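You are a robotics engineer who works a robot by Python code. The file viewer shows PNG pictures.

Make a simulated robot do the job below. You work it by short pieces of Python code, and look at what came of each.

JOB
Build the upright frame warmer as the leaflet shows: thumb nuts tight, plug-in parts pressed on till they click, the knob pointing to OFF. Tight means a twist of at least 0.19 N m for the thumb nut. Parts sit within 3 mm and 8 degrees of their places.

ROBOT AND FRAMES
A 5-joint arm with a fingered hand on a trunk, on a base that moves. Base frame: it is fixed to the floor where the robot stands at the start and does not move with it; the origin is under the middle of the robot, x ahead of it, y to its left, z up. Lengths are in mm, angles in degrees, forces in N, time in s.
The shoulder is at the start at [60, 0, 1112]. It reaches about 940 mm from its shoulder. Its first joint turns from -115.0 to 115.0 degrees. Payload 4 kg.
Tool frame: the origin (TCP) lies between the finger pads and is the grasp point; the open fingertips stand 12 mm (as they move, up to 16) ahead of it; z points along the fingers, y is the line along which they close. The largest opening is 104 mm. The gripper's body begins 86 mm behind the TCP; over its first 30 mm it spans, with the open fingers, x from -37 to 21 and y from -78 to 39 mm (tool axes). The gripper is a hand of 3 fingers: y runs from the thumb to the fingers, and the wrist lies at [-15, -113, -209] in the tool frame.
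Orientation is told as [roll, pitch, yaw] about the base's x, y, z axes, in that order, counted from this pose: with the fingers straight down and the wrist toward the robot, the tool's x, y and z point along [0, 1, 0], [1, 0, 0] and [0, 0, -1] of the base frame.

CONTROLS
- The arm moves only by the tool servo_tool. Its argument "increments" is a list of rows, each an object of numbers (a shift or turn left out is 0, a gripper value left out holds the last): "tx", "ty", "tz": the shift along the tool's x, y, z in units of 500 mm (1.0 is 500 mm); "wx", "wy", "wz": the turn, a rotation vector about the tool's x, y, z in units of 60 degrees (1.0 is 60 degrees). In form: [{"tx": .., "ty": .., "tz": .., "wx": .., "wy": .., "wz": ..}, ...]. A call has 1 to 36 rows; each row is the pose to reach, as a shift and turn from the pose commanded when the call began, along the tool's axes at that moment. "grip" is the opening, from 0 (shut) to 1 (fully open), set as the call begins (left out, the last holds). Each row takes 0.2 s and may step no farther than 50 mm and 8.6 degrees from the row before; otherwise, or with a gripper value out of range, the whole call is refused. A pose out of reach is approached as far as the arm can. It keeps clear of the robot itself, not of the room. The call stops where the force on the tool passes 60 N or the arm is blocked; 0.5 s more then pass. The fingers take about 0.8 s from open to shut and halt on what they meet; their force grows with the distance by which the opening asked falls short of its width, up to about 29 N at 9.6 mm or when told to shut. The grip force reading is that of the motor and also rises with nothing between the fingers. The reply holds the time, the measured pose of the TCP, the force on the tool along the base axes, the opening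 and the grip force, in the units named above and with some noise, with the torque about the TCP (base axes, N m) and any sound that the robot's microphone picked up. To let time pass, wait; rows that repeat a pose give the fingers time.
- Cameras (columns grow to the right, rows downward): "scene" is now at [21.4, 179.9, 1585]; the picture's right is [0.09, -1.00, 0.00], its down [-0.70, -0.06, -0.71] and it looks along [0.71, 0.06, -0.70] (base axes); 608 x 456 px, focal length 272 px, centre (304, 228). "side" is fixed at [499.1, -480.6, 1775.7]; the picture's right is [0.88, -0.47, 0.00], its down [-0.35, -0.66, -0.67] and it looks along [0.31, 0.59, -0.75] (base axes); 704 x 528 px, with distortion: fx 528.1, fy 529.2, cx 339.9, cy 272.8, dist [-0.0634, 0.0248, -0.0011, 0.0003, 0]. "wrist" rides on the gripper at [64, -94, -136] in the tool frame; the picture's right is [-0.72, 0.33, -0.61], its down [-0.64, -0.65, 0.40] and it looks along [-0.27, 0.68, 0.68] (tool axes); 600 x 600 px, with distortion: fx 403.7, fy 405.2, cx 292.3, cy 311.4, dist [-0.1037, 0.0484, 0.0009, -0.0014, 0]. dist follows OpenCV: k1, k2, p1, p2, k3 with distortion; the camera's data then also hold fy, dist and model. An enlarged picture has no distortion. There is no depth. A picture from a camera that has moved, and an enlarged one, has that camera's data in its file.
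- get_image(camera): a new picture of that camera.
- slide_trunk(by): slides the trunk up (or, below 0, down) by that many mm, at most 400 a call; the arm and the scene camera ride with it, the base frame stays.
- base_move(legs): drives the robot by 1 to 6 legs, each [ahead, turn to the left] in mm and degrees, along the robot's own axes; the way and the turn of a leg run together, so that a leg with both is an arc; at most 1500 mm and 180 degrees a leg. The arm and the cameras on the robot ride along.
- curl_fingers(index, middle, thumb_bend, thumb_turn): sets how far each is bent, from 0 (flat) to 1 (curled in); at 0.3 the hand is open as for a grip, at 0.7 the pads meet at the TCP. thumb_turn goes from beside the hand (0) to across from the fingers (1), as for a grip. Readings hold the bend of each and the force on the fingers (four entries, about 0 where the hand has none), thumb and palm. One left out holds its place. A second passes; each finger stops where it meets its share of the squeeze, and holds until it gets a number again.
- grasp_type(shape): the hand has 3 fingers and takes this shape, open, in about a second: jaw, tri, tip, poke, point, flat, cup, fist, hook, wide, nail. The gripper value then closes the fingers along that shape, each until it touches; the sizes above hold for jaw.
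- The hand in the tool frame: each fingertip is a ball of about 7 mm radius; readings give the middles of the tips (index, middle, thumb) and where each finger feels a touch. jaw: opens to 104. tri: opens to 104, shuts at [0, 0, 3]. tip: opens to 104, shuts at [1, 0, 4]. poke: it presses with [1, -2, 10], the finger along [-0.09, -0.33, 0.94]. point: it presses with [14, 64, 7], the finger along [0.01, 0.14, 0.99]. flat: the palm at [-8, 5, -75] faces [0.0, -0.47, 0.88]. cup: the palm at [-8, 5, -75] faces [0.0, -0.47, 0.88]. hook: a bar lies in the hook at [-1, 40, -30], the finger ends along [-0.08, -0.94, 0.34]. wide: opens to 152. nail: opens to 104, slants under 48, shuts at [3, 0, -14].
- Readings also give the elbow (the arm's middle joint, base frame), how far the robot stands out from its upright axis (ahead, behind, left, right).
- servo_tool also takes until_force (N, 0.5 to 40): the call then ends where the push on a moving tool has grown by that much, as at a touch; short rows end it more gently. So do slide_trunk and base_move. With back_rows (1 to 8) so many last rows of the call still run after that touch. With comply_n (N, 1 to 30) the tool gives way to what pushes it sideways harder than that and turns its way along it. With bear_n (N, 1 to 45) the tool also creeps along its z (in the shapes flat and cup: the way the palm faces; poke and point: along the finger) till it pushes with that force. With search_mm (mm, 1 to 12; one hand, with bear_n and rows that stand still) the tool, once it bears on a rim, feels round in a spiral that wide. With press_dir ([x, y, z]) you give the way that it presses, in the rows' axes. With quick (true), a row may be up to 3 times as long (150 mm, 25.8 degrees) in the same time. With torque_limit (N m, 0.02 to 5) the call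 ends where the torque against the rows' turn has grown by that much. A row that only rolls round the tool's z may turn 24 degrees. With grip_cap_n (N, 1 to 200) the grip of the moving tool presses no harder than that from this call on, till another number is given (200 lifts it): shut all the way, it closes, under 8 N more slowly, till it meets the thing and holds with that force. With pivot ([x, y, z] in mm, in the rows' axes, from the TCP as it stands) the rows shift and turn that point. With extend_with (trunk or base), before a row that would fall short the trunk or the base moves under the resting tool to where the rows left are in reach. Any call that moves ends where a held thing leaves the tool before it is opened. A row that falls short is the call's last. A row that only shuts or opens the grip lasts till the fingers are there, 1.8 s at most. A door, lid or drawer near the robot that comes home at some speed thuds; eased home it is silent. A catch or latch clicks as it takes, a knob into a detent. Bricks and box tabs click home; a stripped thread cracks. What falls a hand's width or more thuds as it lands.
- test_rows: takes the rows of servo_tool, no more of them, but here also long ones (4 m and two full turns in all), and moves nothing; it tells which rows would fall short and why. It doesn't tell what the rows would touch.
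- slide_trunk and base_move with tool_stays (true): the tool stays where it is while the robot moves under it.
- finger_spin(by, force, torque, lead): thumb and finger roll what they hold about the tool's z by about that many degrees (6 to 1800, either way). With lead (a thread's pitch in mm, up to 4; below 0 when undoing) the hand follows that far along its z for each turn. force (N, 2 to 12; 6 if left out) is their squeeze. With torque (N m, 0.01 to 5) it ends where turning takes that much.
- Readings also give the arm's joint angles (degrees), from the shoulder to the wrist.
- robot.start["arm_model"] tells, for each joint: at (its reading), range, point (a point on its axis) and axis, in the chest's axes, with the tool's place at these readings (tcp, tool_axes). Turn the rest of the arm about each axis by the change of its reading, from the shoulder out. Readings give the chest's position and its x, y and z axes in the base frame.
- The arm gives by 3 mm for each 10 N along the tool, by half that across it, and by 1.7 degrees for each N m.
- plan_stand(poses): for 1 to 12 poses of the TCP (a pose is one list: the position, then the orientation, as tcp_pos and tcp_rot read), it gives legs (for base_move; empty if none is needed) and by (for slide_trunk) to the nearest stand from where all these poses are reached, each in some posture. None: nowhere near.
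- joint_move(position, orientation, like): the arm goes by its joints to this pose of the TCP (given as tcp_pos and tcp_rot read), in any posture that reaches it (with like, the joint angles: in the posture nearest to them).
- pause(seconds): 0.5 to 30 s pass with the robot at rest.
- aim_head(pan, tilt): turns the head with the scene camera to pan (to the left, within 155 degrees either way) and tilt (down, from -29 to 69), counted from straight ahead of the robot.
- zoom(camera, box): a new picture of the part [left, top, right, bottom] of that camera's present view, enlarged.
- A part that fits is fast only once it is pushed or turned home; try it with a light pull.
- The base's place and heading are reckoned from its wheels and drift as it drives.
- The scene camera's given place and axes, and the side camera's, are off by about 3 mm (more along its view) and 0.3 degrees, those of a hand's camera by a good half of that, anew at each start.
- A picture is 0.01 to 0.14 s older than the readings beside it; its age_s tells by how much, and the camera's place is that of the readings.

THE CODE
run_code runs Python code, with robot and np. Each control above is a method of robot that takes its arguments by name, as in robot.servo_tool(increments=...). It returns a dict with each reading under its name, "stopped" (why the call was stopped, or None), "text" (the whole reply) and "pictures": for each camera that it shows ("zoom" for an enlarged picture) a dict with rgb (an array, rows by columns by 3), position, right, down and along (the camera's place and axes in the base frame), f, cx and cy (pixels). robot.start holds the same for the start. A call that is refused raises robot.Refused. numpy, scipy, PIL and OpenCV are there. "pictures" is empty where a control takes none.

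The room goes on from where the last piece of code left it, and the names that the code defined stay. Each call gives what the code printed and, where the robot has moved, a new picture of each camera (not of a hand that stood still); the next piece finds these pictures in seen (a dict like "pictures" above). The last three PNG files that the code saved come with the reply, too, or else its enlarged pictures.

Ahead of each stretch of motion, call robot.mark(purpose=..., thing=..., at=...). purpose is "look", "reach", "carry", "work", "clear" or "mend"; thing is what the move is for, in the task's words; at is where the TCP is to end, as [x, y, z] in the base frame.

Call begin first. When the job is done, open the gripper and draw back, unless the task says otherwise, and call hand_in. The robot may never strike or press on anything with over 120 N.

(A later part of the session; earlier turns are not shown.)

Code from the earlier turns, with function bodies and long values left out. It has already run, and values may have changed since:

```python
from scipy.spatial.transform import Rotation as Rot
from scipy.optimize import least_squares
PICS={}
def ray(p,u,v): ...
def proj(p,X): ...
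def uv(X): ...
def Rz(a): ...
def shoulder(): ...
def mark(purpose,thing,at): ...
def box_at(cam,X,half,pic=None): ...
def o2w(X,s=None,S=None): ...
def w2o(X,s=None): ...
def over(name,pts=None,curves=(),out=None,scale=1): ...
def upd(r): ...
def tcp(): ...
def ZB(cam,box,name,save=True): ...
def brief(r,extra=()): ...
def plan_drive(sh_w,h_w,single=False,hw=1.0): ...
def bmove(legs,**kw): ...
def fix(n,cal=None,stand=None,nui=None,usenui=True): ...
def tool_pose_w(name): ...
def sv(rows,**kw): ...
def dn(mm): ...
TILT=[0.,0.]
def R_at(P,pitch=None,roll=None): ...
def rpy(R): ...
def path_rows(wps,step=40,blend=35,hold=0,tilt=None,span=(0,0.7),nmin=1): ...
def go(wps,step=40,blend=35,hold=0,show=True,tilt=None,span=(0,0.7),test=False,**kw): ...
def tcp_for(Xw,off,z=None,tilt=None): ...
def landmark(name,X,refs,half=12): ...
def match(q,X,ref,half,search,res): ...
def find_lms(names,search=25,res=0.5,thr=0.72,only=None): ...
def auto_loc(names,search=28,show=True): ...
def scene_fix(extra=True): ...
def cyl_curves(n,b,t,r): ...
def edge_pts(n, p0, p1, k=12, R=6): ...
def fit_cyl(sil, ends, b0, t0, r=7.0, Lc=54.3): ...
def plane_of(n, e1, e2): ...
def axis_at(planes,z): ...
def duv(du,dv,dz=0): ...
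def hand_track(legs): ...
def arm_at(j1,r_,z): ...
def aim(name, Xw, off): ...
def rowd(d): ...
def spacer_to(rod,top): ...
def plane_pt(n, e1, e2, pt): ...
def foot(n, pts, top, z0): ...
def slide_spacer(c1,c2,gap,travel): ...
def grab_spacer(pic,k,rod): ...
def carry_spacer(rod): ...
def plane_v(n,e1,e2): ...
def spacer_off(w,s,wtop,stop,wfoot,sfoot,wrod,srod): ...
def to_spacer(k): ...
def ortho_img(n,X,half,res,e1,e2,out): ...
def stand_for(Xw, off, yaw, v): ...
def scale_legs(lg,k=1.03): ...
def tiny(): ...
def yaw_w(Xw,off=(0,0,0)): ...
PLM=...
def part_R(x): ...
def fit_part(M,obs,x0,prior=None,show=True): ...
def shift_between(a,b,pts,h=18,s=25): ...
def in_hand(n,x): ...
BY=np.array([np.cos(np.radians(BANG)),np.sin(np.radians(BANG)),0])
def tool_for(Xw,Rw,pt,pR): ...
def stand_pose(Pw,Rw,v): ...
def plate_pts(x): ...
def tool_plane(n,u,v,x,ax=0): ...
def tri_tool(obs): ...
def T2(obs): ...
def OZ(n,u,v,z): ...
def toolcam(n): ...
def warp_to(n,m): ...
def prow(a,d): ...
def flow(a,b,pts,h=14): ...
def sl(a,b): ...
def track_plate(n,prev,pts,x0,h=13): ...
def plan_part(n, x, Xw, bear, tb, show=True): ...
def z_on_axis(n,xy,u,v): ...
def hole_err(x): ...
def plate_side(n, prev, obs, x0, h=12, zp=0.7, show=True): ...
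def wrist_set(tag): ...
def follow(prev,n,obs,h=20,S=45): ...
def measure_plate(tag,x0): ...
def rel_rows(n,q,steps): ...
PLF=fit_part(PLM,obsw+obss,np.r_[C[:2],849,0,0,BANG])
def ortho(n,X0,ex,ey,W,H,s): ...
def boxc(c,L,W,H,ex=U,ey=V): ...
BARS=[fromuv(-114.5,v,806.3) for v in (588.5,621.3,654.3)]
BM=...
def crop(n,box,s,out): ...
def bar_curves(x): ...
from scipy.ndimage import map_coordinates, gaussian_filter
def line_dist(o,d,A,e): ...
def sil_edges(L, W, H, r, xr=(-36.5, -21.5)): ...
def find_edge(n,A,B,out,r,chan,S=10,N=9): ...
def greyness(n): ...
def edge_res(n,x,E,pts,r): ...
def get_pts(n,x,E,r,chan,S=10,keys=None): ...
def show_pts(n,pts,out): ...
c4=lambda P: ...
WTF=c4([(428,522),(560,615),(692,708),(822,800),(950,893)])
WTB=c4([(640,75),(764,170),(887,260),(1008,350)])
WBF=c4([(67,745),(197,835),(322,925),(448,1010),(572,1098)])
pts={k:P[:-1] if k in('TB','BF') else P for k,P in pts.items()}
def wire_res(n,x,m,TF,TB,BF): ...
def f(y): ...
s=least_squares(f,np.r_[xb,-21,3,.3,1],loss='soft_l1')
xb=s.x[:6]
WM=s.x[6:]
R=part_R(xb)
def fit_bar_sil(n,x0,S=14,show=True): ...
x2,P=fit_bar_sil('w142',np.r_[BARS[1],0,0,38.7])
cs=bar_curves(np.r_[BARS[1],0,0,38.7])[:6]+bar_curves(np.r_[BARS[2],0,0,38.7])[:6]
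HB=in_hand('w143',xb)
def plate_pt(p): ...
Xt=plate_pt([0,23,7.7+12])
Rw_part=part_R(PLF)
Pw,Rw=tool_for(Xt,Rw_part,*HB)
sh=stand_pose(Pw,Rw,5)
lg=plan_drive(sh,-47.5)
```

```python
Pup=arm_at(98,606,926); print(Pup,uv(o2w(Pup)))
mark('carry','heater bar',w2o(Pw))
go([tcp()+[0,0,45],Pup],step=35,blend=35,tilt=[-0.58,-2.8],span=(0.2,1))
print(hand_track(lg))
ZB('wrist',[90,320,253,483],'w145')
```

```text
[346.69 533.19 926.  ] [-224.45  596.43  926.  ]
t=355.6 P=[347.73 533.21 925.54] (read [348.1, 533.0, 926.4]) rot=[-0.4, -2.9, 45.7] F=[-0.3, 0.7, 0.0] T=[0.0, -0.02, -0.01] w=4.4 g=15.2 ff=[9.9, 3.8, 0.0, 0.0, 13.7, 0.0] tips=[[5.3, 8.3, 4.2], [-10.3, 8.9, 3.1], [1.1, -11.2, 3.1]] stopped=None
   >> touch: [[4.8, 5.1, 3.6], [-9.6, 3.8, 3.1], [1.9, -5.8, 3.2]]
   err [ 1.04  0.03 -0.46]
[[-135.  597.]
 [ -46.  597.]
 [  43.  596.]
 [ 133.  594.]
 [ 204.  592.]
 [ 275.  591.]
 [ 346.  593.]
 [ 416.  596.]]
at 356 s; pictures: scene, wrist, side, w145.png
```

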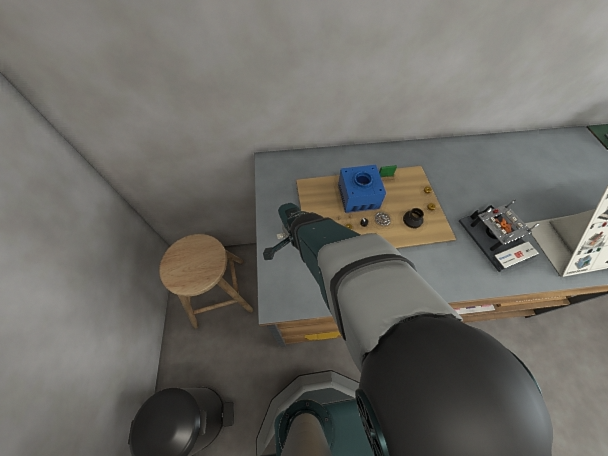

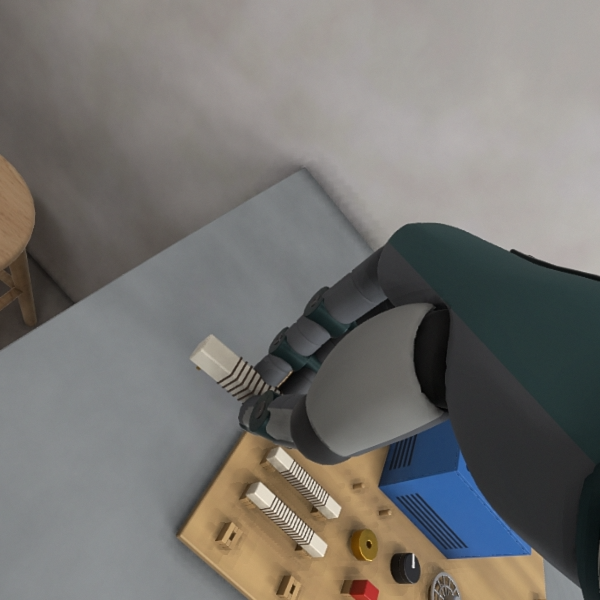

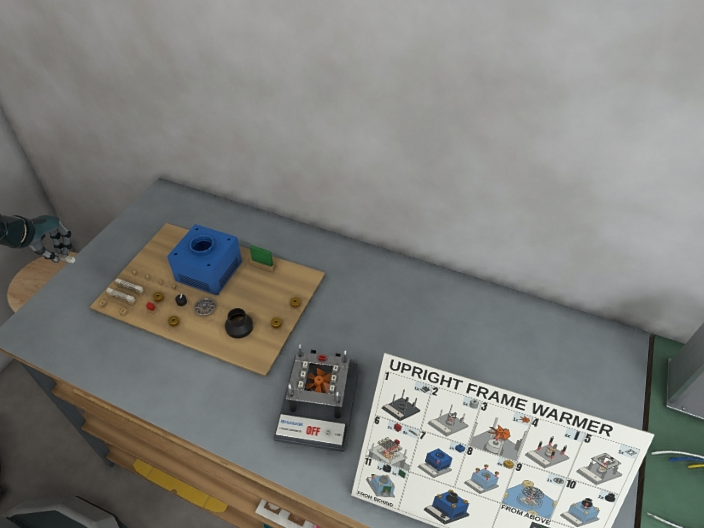

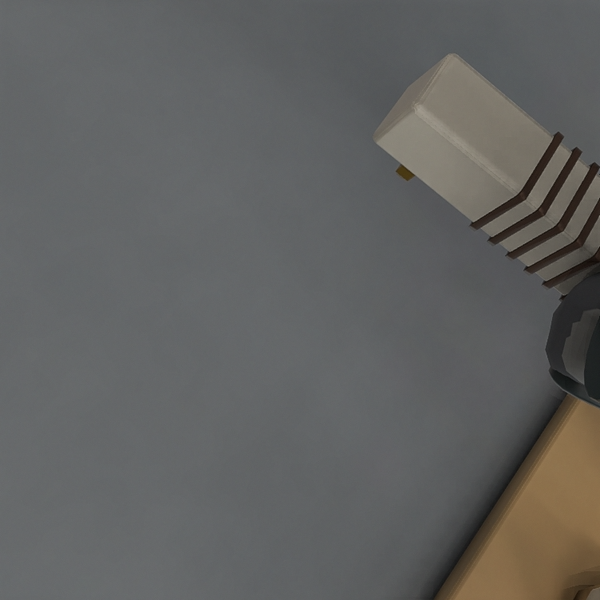

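```python
def find_step(n,A,B,out,chan,S=6,N=7,sign=1):
    # points on the picture of edge A-B where chan steps (sign*rise) in the direction 'out'
    q=fix(n); A,B=np.array(A),np.array(B); e=(B-A)/np.linalg.norm(B-A); res=[]
    for t in np.linspace(0,1,N):
        X=A+(B-A)*t; p0=proj(q,X); p1=proj(q,X+e); p2=proj(q,X+out); tt=(p1-p0)/np.linalg.norm(p1-p0); m=np.array([-tt[1],tt[0]]); m*=np.sign(m@(p2-p0))
        s=np.arange(-S,S+.01,.25)
        if chan.ndim==2:
            prof=np.mean([map_coordinates(chan,[p0[1]+s*m[1]+k*tt[1],p0[0]+s*m[0]+k*tt[0]],order=1) for k in range(-3,4)],0); g=sign*np.gradient(prof)
        else:
            g=np.sqrt(sum(np.gradient(np.mean([map_coordinates(chan[...,c],[p0[1]+s*m[1]+k*tt[1],p0[0]+s*m[0]+k*tt[0]],order=1) for k in range(-3,4)],0))**2 for c in range(3)))
        i=g.argmax(); lo,hi=max(i-6,0),min(i+7,len(s)); w=np.clip(g[lo:hi]-g[i]*.4,0,None)
        if g[i]>0.25 and 1<i<len(s)-2: res.append(p0+m*(s[lo:hi]@w/w.sum()))
    return np.array(res).reshape(-1,2)
def bar_edges(nw=4):
    x0_,dx,e,r=WM; a,b=38-r,5-r
    E={'TB':([-36.5,b,-r],[-23,b,-r],[0,1,1],r),'BF':([-36.5,-b,-12+r],[-23,-b,-12+r],[0,-1,-1],r),'LB':([-a,b,-1.8],[-a,b,-10.2],[-1,1,0],r),'LBo':([-a,-b+1,-12+r],[-a,b-1,-12+r],[-1,0,-1],r)}
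    for k in range(nw):
        x=x0_+k*dx; E['T%d'%k]=([x,-4,e],[x,4,e],[1,0,0],0); E['F%d'%k]=([x,-5-e,-1],[x,-5-e,-11],[1,0,0],0)
    return E
def edges_res(n,x,E,pts):
    return np.concatenate([edge_res(n,x,{k:E[k][:3]},{k:P},E[k][3]) for k,P in pts.items() if len(P)])
def edges_pts(n,x,E,S):
    q=fix(n); R=part_R(x); im=gaussian_filter(PICS[n]['rgb'].astype(float),(0.7,0.7,0)); lum=im.mean(2); out={}
    for k,(A,B,o_,r) in E.items():
        A=x[:3]+R@np.array(A,float); B=x[:3]+R@np.array(B,float); ow=R@np.array(o_,float)
        if r>0:
            nn=np.cross((A+B)/2-q['position'],B-A); nn/=np.linalg.norm(nn); nn*=np.sign(nn@ow); out[k]=find_step(n,A+nn*r,B+nn*r,nn,im,S,9)
        else: out[k]=find_step(n,A,B,ow,lum if k[0] in 'TF' else im,S,7)
    return out
def x_from_hand(n,H):
    P,R=tool_pose_w(n); Rp=R@H[1]; b=np.degrees(np.arctan2(Rp[1,1],Rp[0,1])); w=np.degrees(Rot.from_matrix(Rz(b-90).T@Rp).as_rotvec())
    return np.r_[P+R@H[0],w[0],w[1],b+w[2]]
def track_part(n,H,E,Ss=(12,6,4),prior=(1,1,1,3,3,3),out=None):
    x0=x_from_hand(n,H); x=x0.copy()
    for S in Ss:
        P=edges_pts(n,x,E,S); s=least_squares(lambda y: np.r_[edges_res(n,y,E,P)/0.05,(y-x0)/np.array(prior)],x,loss='cauchy'); x=s.x
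    H2=in_hand(n,x); w=np.degrees(Rot.from_matrix(np.diag([-1,1,-1.])@H2[1]).as_rotvec())
    print('in hand',H2[0].round(2),'back-up,right-down,yaw',w.round(2),'med res',(np.median(np.abs(s.fun[:-6]))*0.05).round(3),'n',len(s.fun)-6)
    if out: show_pts(n,P,out)
    return x,H2
WB=[158,325,260,427]
EB=bar_edges()
_=track_part('w143',HB,EB)
ZB('wrist',WB,'w146',False); _,HB1=track_part('w146',HB,EB,out='a')
bmove(lg); scene_fix()
ZB('wrist',WB,'w147',False); xb,HB=track_part('w147',HB1,EB,out='b')
print(uv(xb[:3]),xb[3:],'target',uv(Xt))
```

```text
in hand [-1.03 -0.17  3.98] back-up,right-down,yaw [-3.11  0.13  2.6 ] med res 0.005 n 92
in hand [-1.28 -0.74  4.3 ] back-up,right-down,yaw [-0.93 -0.87 -2.15] med res 0.005 n 92
t=359.6 P=[717.41  33.74 923.94] (read [717.4, 34.2, 925.3]) rot=[-0.4, -2.9, 49.4] F=[-0.5, 0.5, 0.1] T=[-0.01, -0.04, 0.0] w=4.2 g=15.4 ff=[9.9, 4.1, 0.0, 0.0, 13.9, 0.0] tips=[[5.3, 8.3, 4.2], [-10.3, 8.2, 4.1], [-0.6, -10.9, 3.5]] stopped=None joint angles=[-98.1, 34.1, 0.0, 105.0, 0.0, 1.0, -0.6] robot x, y, heading=[290.9, -385.4, -49.1]
   >> touch: [[4.6, 3.9, 3.7], [-11.3, 4.3, 3.4], [0.2, -5.3, 2.6]]
   shoulder uv [ 533.23   -0.32 1111.25] heading -49.33096739110045
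stand [ 0.08 15.48  1.9 ] n 18 res {'nut1': 0.2, 'nut2': 0.1, 'knob': 0.3, 'hFL': 0.2, 'hFR': 0.1, 'grille': 0.6, 'fuse': 0.4, 'nut3': 0.1, 'nut4': 0.3, 'hBL': 0.3, 'bBL': 1.1, 'fholder': 0.3, 'bFR': 0.5, 'Brez': 2.0, 'OFF': 1.7}
   shoulder uv [ 549.85    7.76 1111.25] heading -47.43
in hand [-1.67 -0.6   4.35] back-up,right-down,yaw [-1.15 -0.12 -0.84] med res 0.005 n 92
[412.24 597.47 919.59] [ 1.77 -0.7  50.36] target [425.23 596.96 870.4 ]
at 360 s; pictures: scene, wrist, side, a.png, b.png
```

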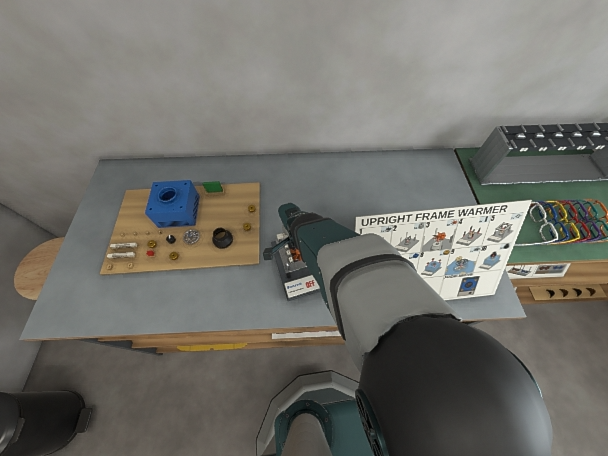

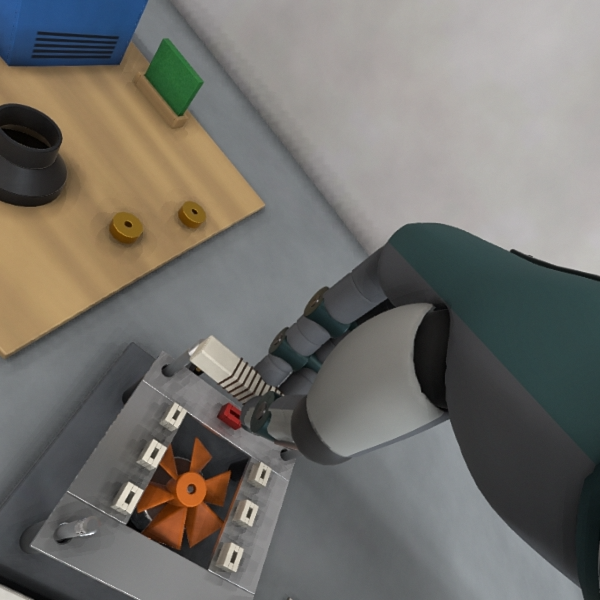

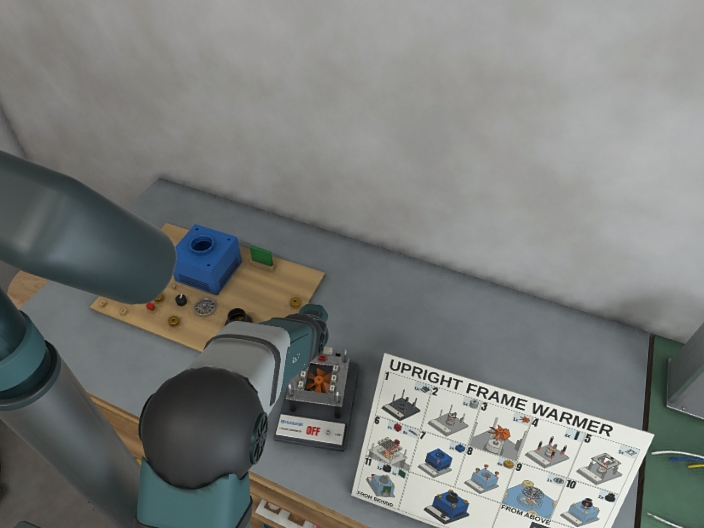

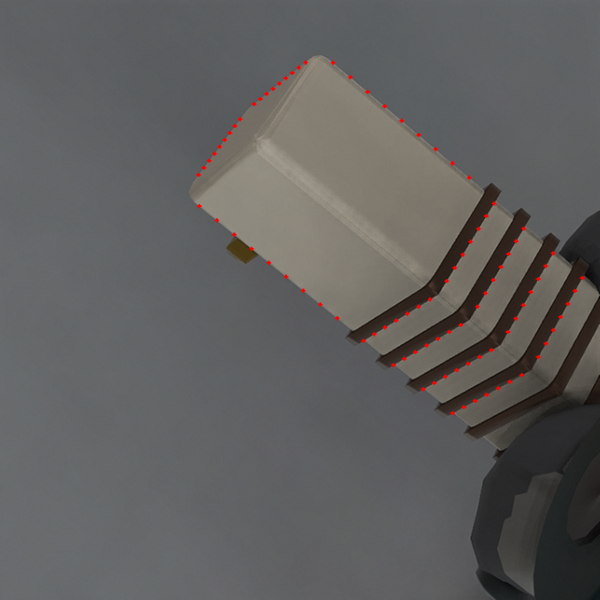

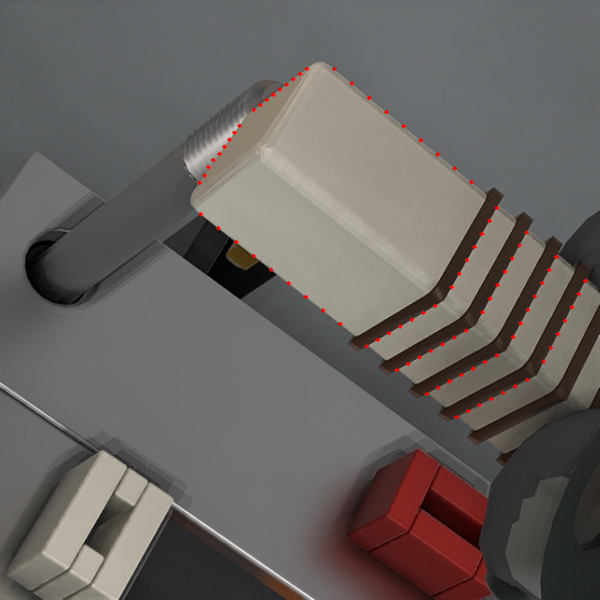

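```python
ZB('wrist',[100,385,202,487],'w148a',False); ZB('wrist',[190,440,292,542],'w148b',False); ZB('wrist',[90,380,300,590],'w148c',False)
def slot_curves(keys=('L1','L2','L3','R1','R2','R3','F')):
    cs=[]
    for k in keys:
        w,d=(8.4,2.6) if k=='F' else (2.5,5.7)
        cs.append(np.array([plate_pt(np.array(PLM[k])+[a*w/2,b*d/2,0]) for a,b in ((-1,-1),(1,-1),(1,1),(-1,1),(-1,-1))]))
    return cs
for n in ('w148a','w148b','w148c'): over(n,curves=slot_curves(),out=n,scale=2)
```

```text
at 360 s; pictures: w148a.png, w148b.png, w148c.png
```

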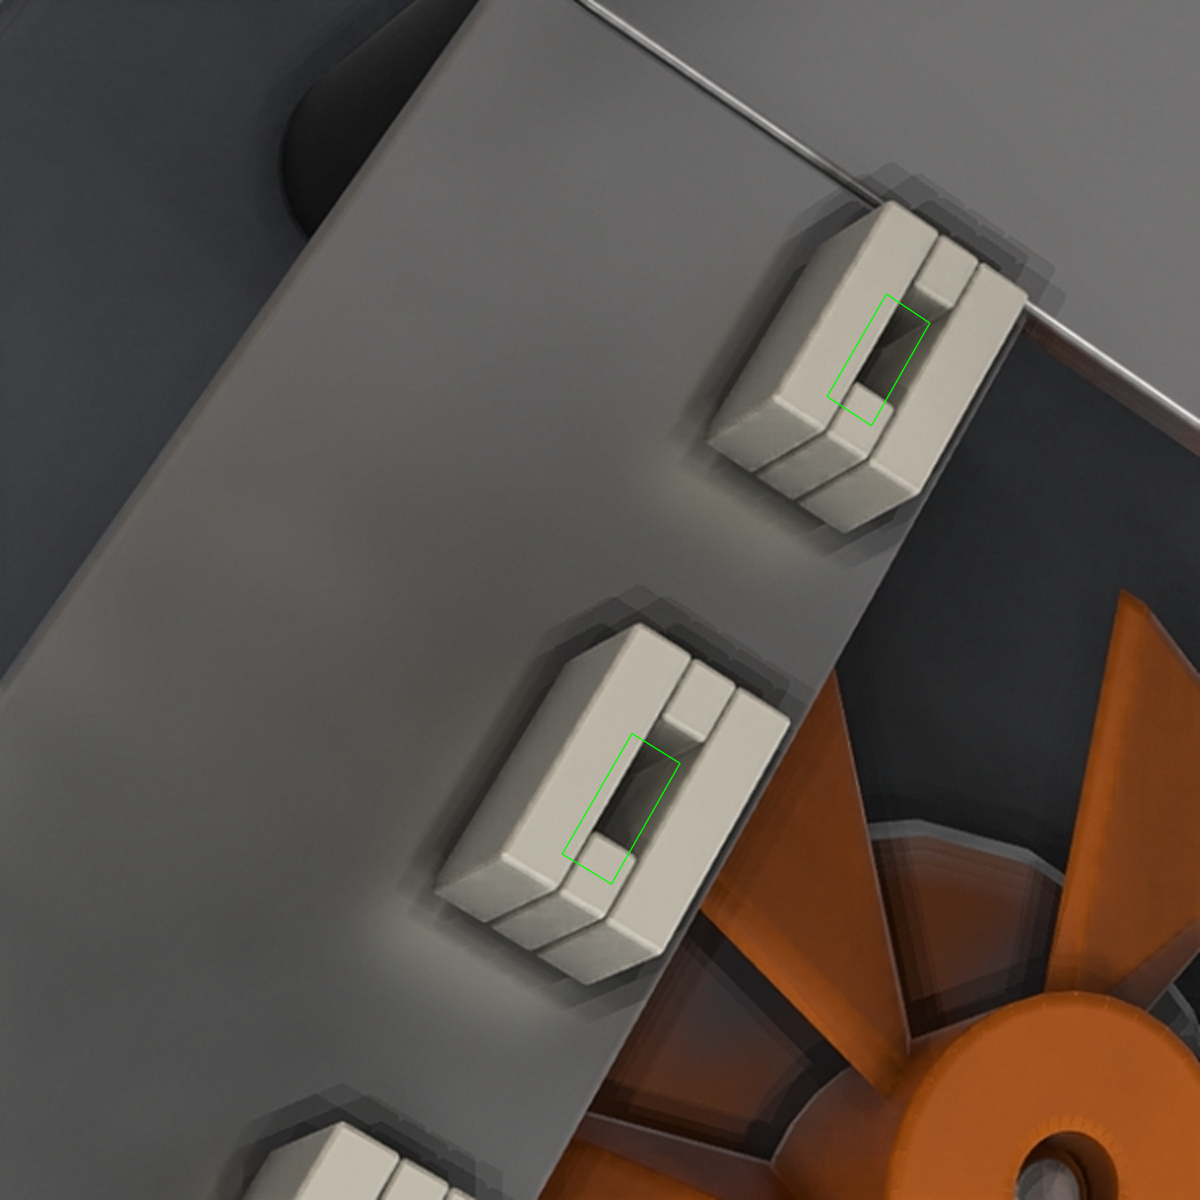

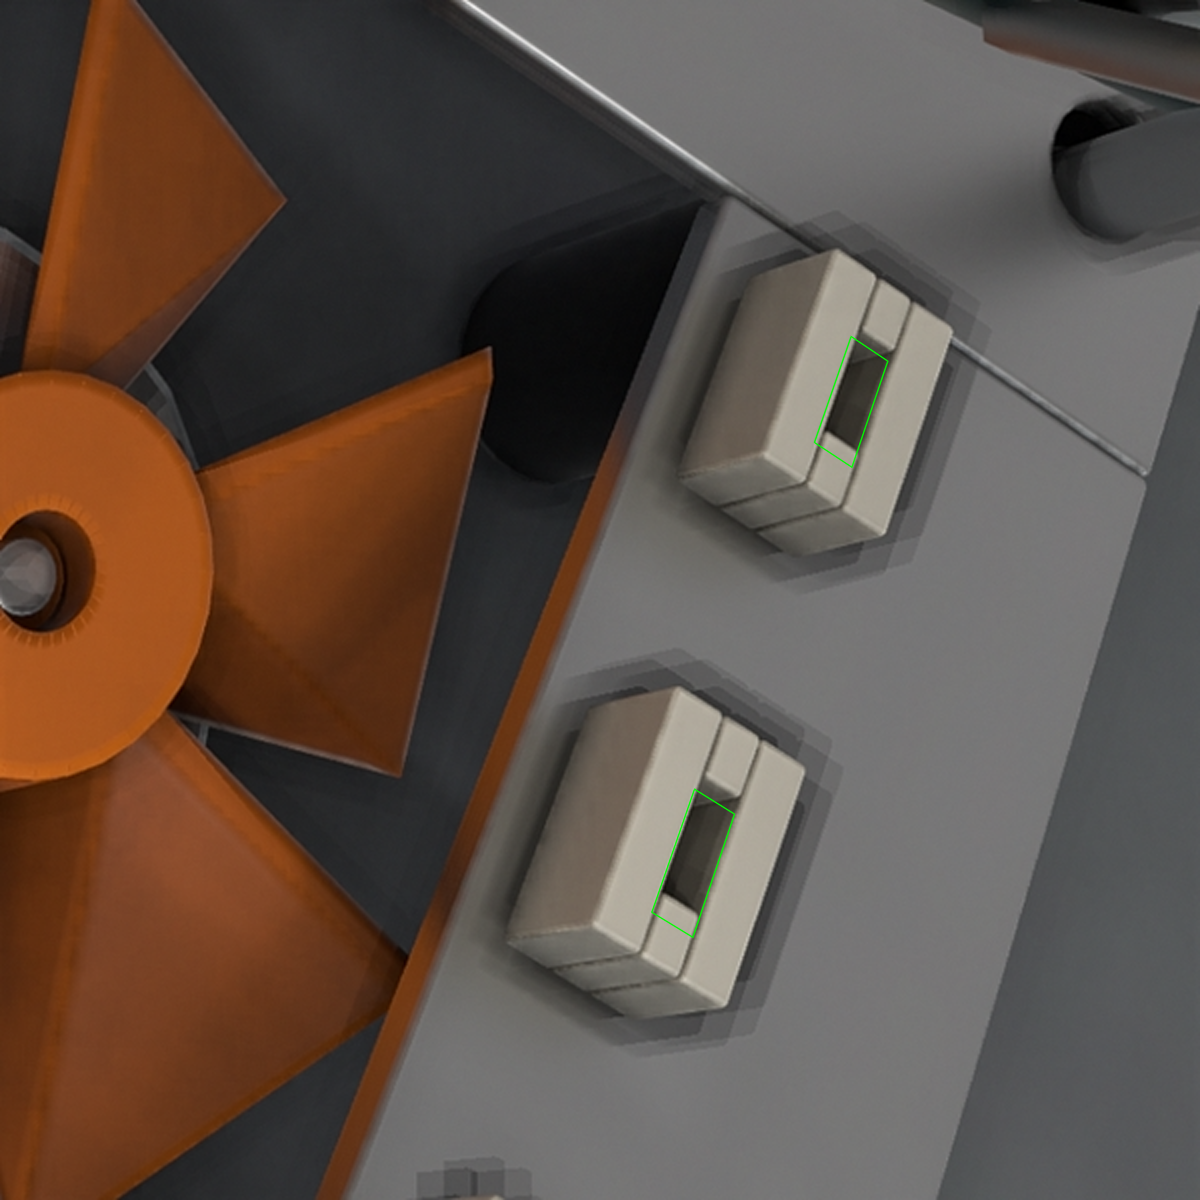

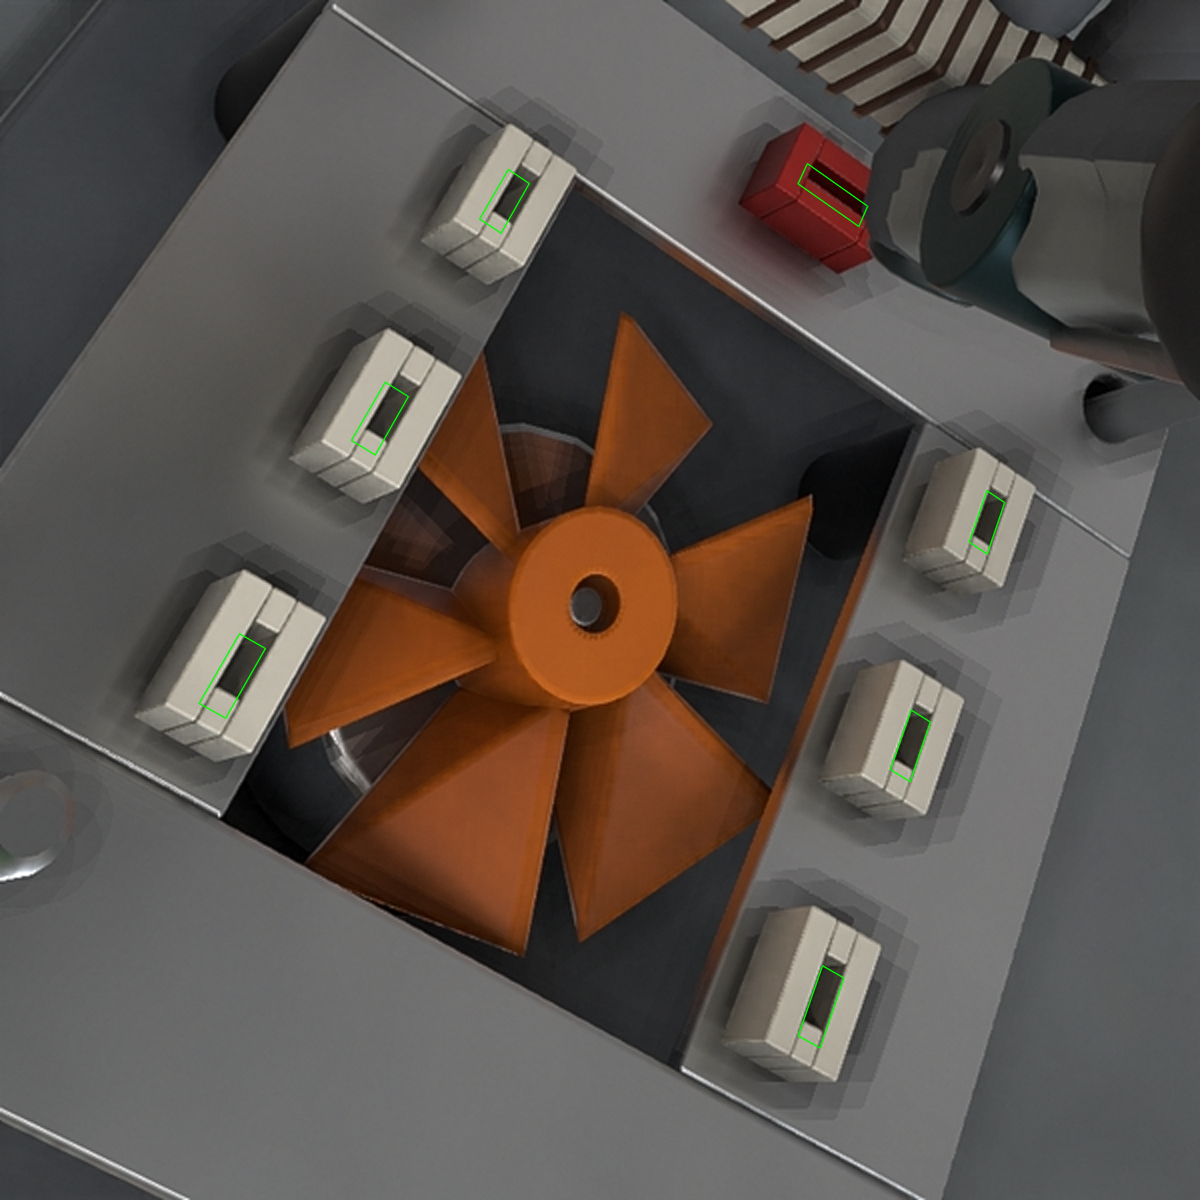

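```python
def sock_edges(keys):
    E={}; zt=8.0; r=0.25
    for k in keys:
        cx=-31. if k[0]=='L' else 31.; cy=PLM[k][1]; a,b=4.25-r,5.75-r
        E[k+'b1']=([cx-3.7,cy+b,zt-r],[cx-1.8,cy+b,zt-r],[0,1,1],r); E[k+'b2']=([cx+1.8,cy+b,zt-r],[cx+3.7,cy+b,zt-r],[0,1,1],r)
        E[k+'r']=([cx+a,cy-4.8,zt-r],[cx+a,cy+4.8,zt-r],[1,0,1],r)
        E[k+'sl']=([cx-1.25-r,cy-2.0,zt-r],[cx-1.25-r,cy+1.0,zt-r],[1,0,1],r)
        E[k+'sf']=([cx-.7,cy-2.75-r,zt-r],[cx+.7,cy-2.75-r,zt-r],[0,1,1],r)
    return E
def inside(n,x,E,m=12):
    q=fix(n); R=part_R(x); H_,W_=PICS[n]['rgb'].shape[:2]; out={}
    for k,e in E.items():
        p=np.array([proj(q,x[:3]+R@np.array(e[i],float)) for i in (0,1)])
        if p.min()>m and p[:,0].max()<W_-m and p[:,1].max()<H_-m: out[k]=e
    return out
def fit_edges(pics,x0,Ss=(16,7,4),prior=(3,3,3,.5,.5,1),out=None):
    # pics: {picture: edge dict}
    x=np.array(x0,float)
    for S in Ss:
        Es={n:inside(n,x,E) for n,E in pics.items()}; P={n:edges_pts(n,x,E,S*PICS[n]['f']/2371+1.5) for n,E in Es.items()}
        s=least_squares(lambda y: np.r_[np.concatenate([edges_res(n,y,Es[n],P[n]) for n in Es])/0.06,(y-x0)/np.array(prior)],x,loss='cauchy'); x=s.x
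    print('fit uv',uv(x[:3]),x[3:].round(2),'med res',(np.median(np.abs(s.fun[:-6]))*0.06).round(3),'n',len(s.fun)-6)
    if out:
        for n in P: show_pts(n,P[n],out+n)
    return x
ALLS=['L1','L2','L3','R1','R2','R3']
x0=PLF.copy(); x0[:3]+=BY*0.9
xp=fit_edges({'w148a':sock_edges(['L1','L2']),'w148b':sock_edges(['R1','R2']),'w148c':sock_edges(['L3','R3'])},x0,out='o')
r=upd(robot.pause(seconds=1.0)); brief(r)
ZB('wrist',WB,'w149',False); xb,HB=track_part('w149',HB,EB)
```

```text
fit uv [431.74 576.61 848.86] [ 0.05 -0.27 52.74] med res 0.038 n 270
t=360.6 P=[717.98  32.79 926.27] (read [716.3, 32.8, 925.7]) rot=[-0.3, -2.9, 49.3] F=[-0.2, 0.7, 0.1] T=[0.0, 0.0, 0.02] w=4.2 g=14.8 ff=[10.0, 4.0, 0.1, 0.0, 13.9, 0.0] tips=[[5.3, 8.3, 4.2], [-10.3, 8.2, 4.1], [-0.6, -10.9, 3.5]] stopped=None
   >> mean force: [-0.11, -0.18, -0.28]
   >> touch: [[5.3, 4.3, 3.9], [-10.3, 3.7, 3.8], [0.0, -6.0, 2.8]]
in hand [-1.67 -0.6   4.34] back-up,right-down,yaw [-1.14 -0.12 -0.83] med res 0.007 n 92
at 361 s; pictures: scene, wrist, side, ow148a.png, ow148b.png, ow148c.png
```

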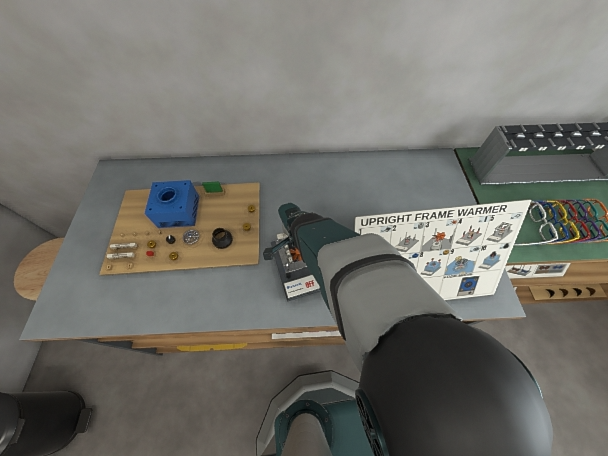

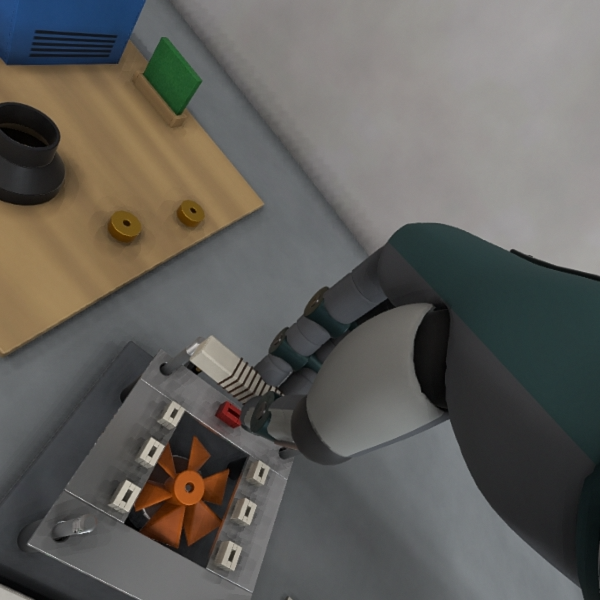

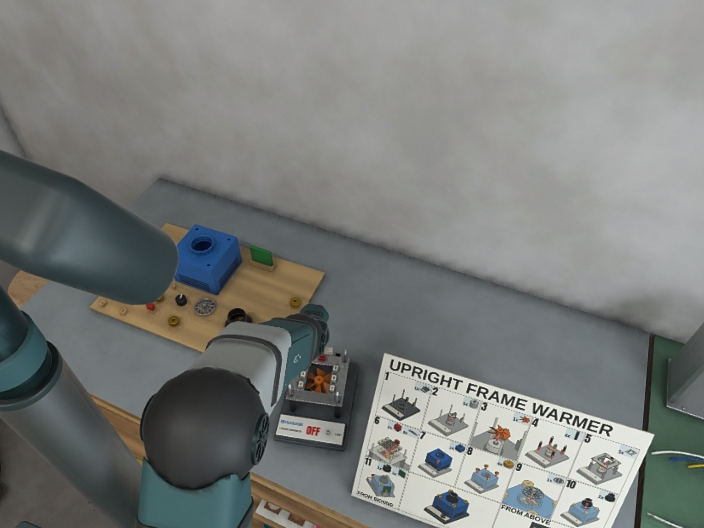

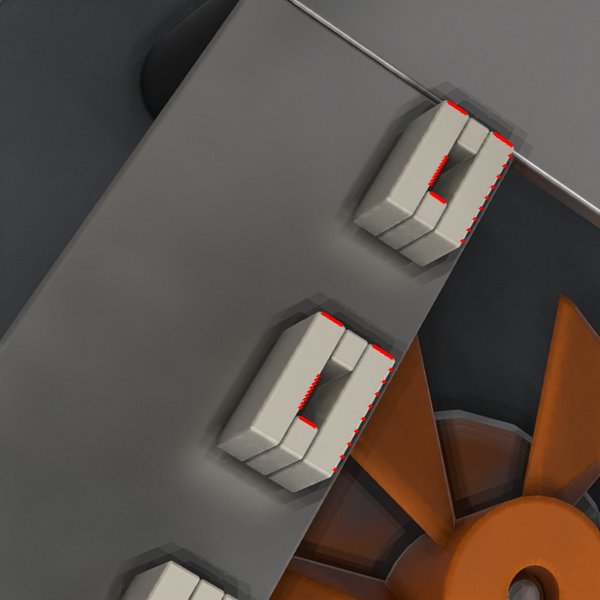

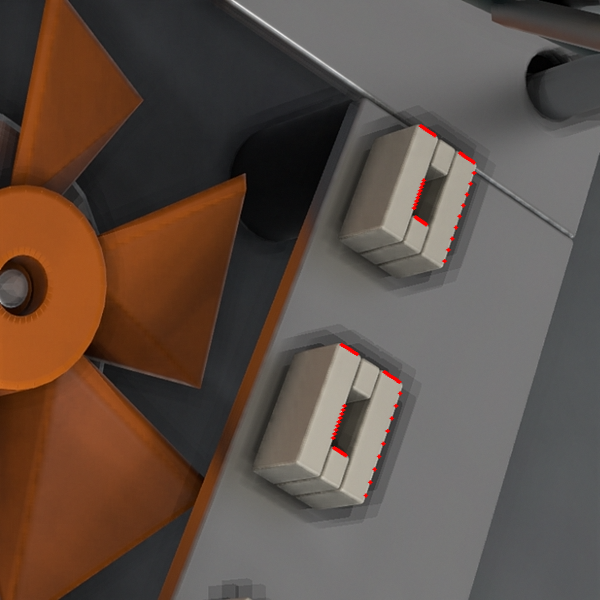

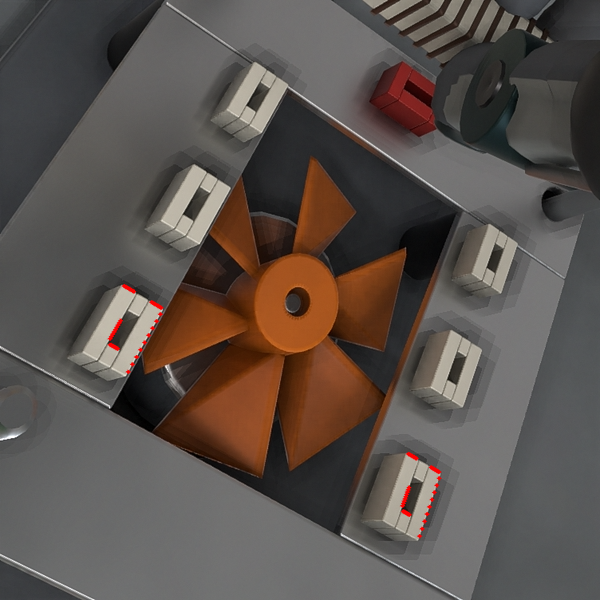

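```python
SK=[23.,4.25,5.75,1.25,2.75]
def sock_edges(keys,m=None):
    py,A_,B_,sa,sb=SK if m is None else m
    E={}; zt=8.0; r=0.25
    for k in keys:
        cx=-31. if k[0]=='L' else 31.; cy=(2-int(k[1]))*py; a,b=A_-r,B_-r
        E[k+'b1']=([cx-3.7,cy+b,zt-r],[cx-1.8,cy+b,zt-r],[0,1,1],r); E[k+'b2']=([cx+1.8,cy+b,zt-r],[cx+3.7,cy+b,zt-r],[0,1,1],r)
        E[k+'r']=([cx+a,cy-4.8,zt-r],[cx+a,cy+4.8,zt-r],[1,0,1],r)
        E[k+'sl']=([cx-sa-r,cy-2.0,zt-r],[cx-sa-r,cy+1.0,zt-r],[1,0,1],r)
        E[k+'sf']=([cx-.7,cy-sb-r,zt-r],[cx+.7,cy-sb-r,zt-r],[0,1,1],r)
    return E
ks={'w148a':['L1','L2'],'w148b':['R1','R2'],'w148c':['L3','R3']}
P={n:edges_pts(n,xp,sock_edges(k),5) for n,k in ks.items()}
s=least_squares(lambda y: np.concatenate([edges_res(n,y[:6],sock_edges(k,y[6:]),P[n]) for n,k in ks.items()])/0.05,np.r_[xp,SK],loss='cauchy')
print(uv(s.x[:3]),s.x[3:],np.median(np.abs(s.fun))*.05)
SK=list(s.x[6:]); xp=s.x[:6]
def rel(xp,xb,keys=('bladeL','bladeR')):
    Rp,Rb=part_R(xp),part_R(xb); w=np.degrees(Rot.from_matrix(Rp.T@Rb).as_rotvec())
    print('in plate frame: back-up,right-down,yaw',w.round(2),{k:((xb[:3]+Rb@np.array(BM[k])-xp[:3])@Rp).round(2).tolist() for k in keys})
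BM['bladeL']=[-31,0,-17.6]; BM['bladeR']=[31,0,-17.6]
rel(xp,x_from_hand('w147',HB))
Xt=xp[:3]+part_R(xp)@[0,SK[0],20]
Pw,Rw=tool_for(Xt,part_R(xp),*HB); print(uv(Pw),rpy(Rw))
sh=stand_pose(Pw,Rw,13); print(uv(sh),uv(o2w(shoulder())))
for t in (2.2,2.6,3.0):
    L=uv(sh)[0]-uv(o2w(shoulder()))[0]; print(t,L,hand_track([[L,t]])[-1])
```

```text
[431.86 576.61 849.  ] [ 0.1  -0.22 52.76 22.99  4.01  5.71  1.38  2.69] 0.009748459413877336
in plate frame: back-up,right-down,yaw [ 1.66 -0.52 -2.39] {'bladeL': [-44.49, 26.93, 52.75], 'bladeR': [17.45, 24.33, 53.27]}
[424.46 598.91 873.39] [-0.11 -1.24 53.59]
[594.15  13.     0.  ] [ 550.35    7.7  1111.2 ]
2.2 43.80740944995034 [432. 598.]
2.6 43.80740944995034 [428. 597.]
3.0 43.80740944995034 [424. 596.]
at 361 s; pictures: none, as the robot has not moved
```

```python
mark('carry','heater bar',w2o(Pw))
bmove([[44,3.0]]); scene_fix()
def wbox(X,half=51):
    return box_at('wrist',w2o(X),half)
def look_plate(tag,keys=('L1','L2','L3','R1','R2','R3'),x0=None,out=None,Ss=(22,8,4)):
    x0=XP[0] if x0 is None else x0; pics={}
    for k in keys:
        X=x0[:3]+part_R(x0)@np.array(PLM[k],float); n=f'{tag}{k}'; ZB('wrist',wbox(X),n,False); pics[n]=sock_edges([k])
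    x=fit_edges(pics,x0,Ss=Ss,out=out); XP[0]=x; return x
XP=[xp]
ZB('wrist',WB,'w150',False); xb,HB=track_part('w150',HB,EB)
xp=look_plate('w150',x0=PLF+np.r_[BY*0.8,0,0,-0.3]); rel(xp,xb)
print([ (n,PICS[n]['tcp'].round(2)) for n in ('w150','w150L1','w150R3')])
```

```text
t=361.6 P=[721.24  25.1  925.28] (read [722.6, 25.2, 925.7]) rot=[-0.5, -2.9, 52.4] F=[-0.6, 0.8, 0.3] T=[0.01, 0.0, -0.02] w=4.2 g=15.3 ff=[9.8, 4.9, 0.0, 0.0, 14.8, 0.0] tips=[[5.3, 8.3, 4.2], [-10.3, 8.2, 4.1], [-1.3, -11.2, 2.9]] stopped=None joint angles=[-98.1, 34.1, 0.0, 105.0, 0.0, 1.0, -0.6] robot x, y, heading=[316.1, -416.1, -46.3]
   >> touch: [[4.5, 4.0, 3.8], [-11.1, 4.1, 2.4], [-1.5, -5.3, 2.9]]
   shoulder uv [ 592.03   14.04 1111.08] heading -46.22766562774614
stand [ 0.46 15.16  1.89] n 15 res {'nut1': 0.2, 'nut2': 0.1, 'knob': 0.4, 'hFL': 0.1, 'hFR': 0.0, 'grille': 0.7, 'fuse': 0.5, 'hBL': 0.4, 'bBL': 1.2, 'fholder': 0.2, 'nut4': 0.4, 'bFR': 0.6, 'Brez': 1.9, 'OFF': 1.7}
   shoulder uv [ 592.41   14.06 1111.08] heading -44.34
in hand [-2.1  -0.6   4.28] back-up,right-down,yaw [-1.11 -0.24  0.15] med res 0.008 n 92
fit uv [430.35 575.75 850.38] [-0.04 -0.03 52.77] med res 0.007 n 270
in plate frame: back-up,right-down,yaw [ 1.8  -0.75  1.64] {'bladeL': [-33.64, 20.83, 52.63], 'bladeR': [28.32, 22.6, 53.46]}
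[('w150', array([721.24,  25.1 , 925.28])), ('w150L1', array([721.24,  25.1 , 925.28])), ('w150R3', array([721.24,  25.1 , 925.28]))]
at 362 s; pictures: scene, wrist, side, 930_zoom.png, 932_zoom.png, 934_zoom.png
```

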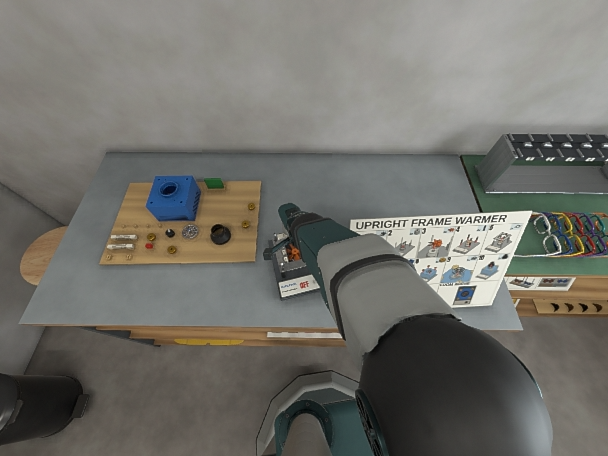

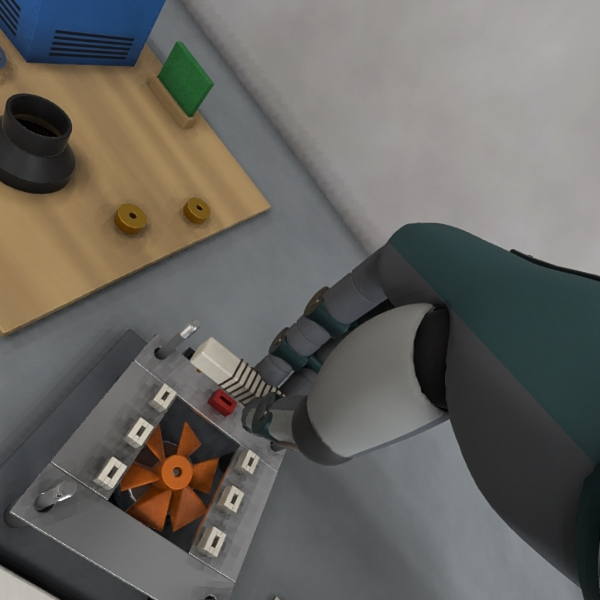

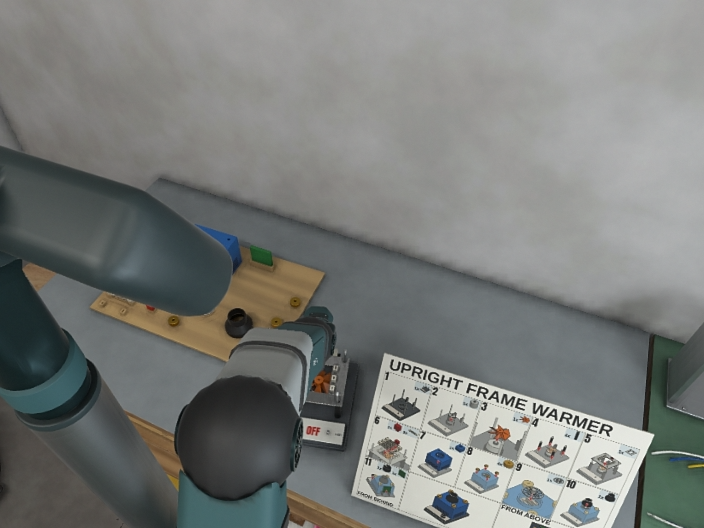

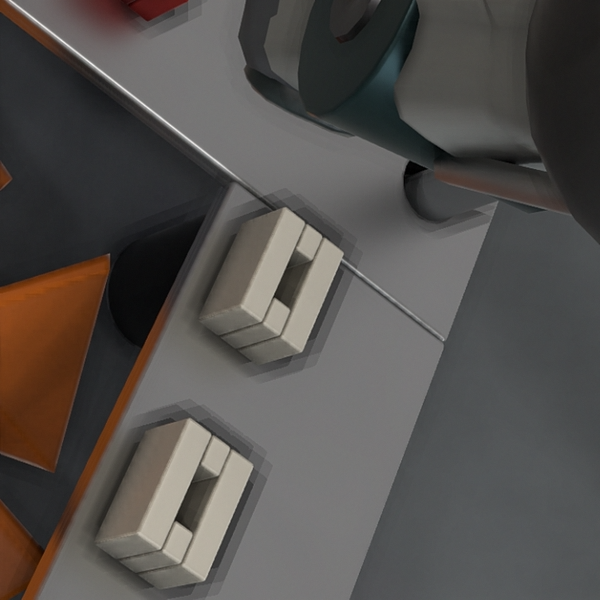

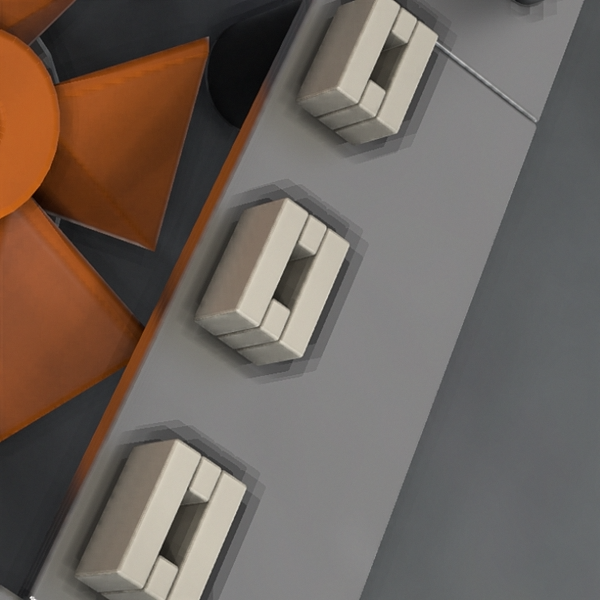

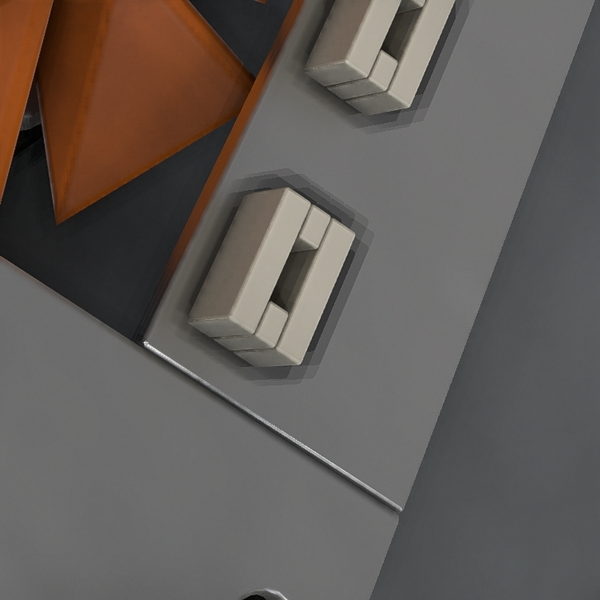

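```python
def bar_goal(n,xb,xp,row,h,dy=0,dx=0,dyaw=0):
    Xt=xp[:3]+part_R(xp)@[dx,(2-row)*SK[0]+dy,8+17.6+h]
    return plan_part(n,xb,Xt,xp[5]+dyaw,xp[3])
def measure(tag,keys):
    global xb,HB,xp
    ZB('wrist',WB,tag,False); xb,HB=track_part(tag,HB,EB)
    xp=look_plate(tag,keys); rel(xp,xb)
q=bar_goal('w150',xb,xp,1,3.0)
sv(rel_rows('w150',q,[(.3,0),(.65,0),(.9,0),(1,0),(1,0),(1,0),(1,0)]),until_force=4); TILT[:]=q[3:]
ZB('wrist',[110,310,330,530],'w151v')
```

```text
tcp [724.8  24.8 883.3] shift [  3.6  -0.3 -42. ] roll,pitch [ 0.63 -1.07] part right-down 0.38
t=364.1 P=[725.88  25.1  882.9 ] (read [725.2, 23.1, 882.2]) rot=[0.6, -1.1, 50.7] F=[-0.6, 0.0, -0.9] T=[-0.02, 0.01, -0.02] w=4.2 g=15.8 ff=[9.8, 4.9, 0.1, 0.0, 14.8, 0.0] tips=[[5.3, 8.3, 4.2], [-10.3, 8.2, 4.1], [-1.3, -11.2, 2.9]] stopped=None
   >> mean force: [-0.11, 0.12, -0.52]
   >> touch: [[5.1, 3.4, 4.4], [-10.6, 4.3, 3.0], [-1.0, -6.3, 2.9]]
at 364 s; pictures: scene, wrist, side, w151v.png
```

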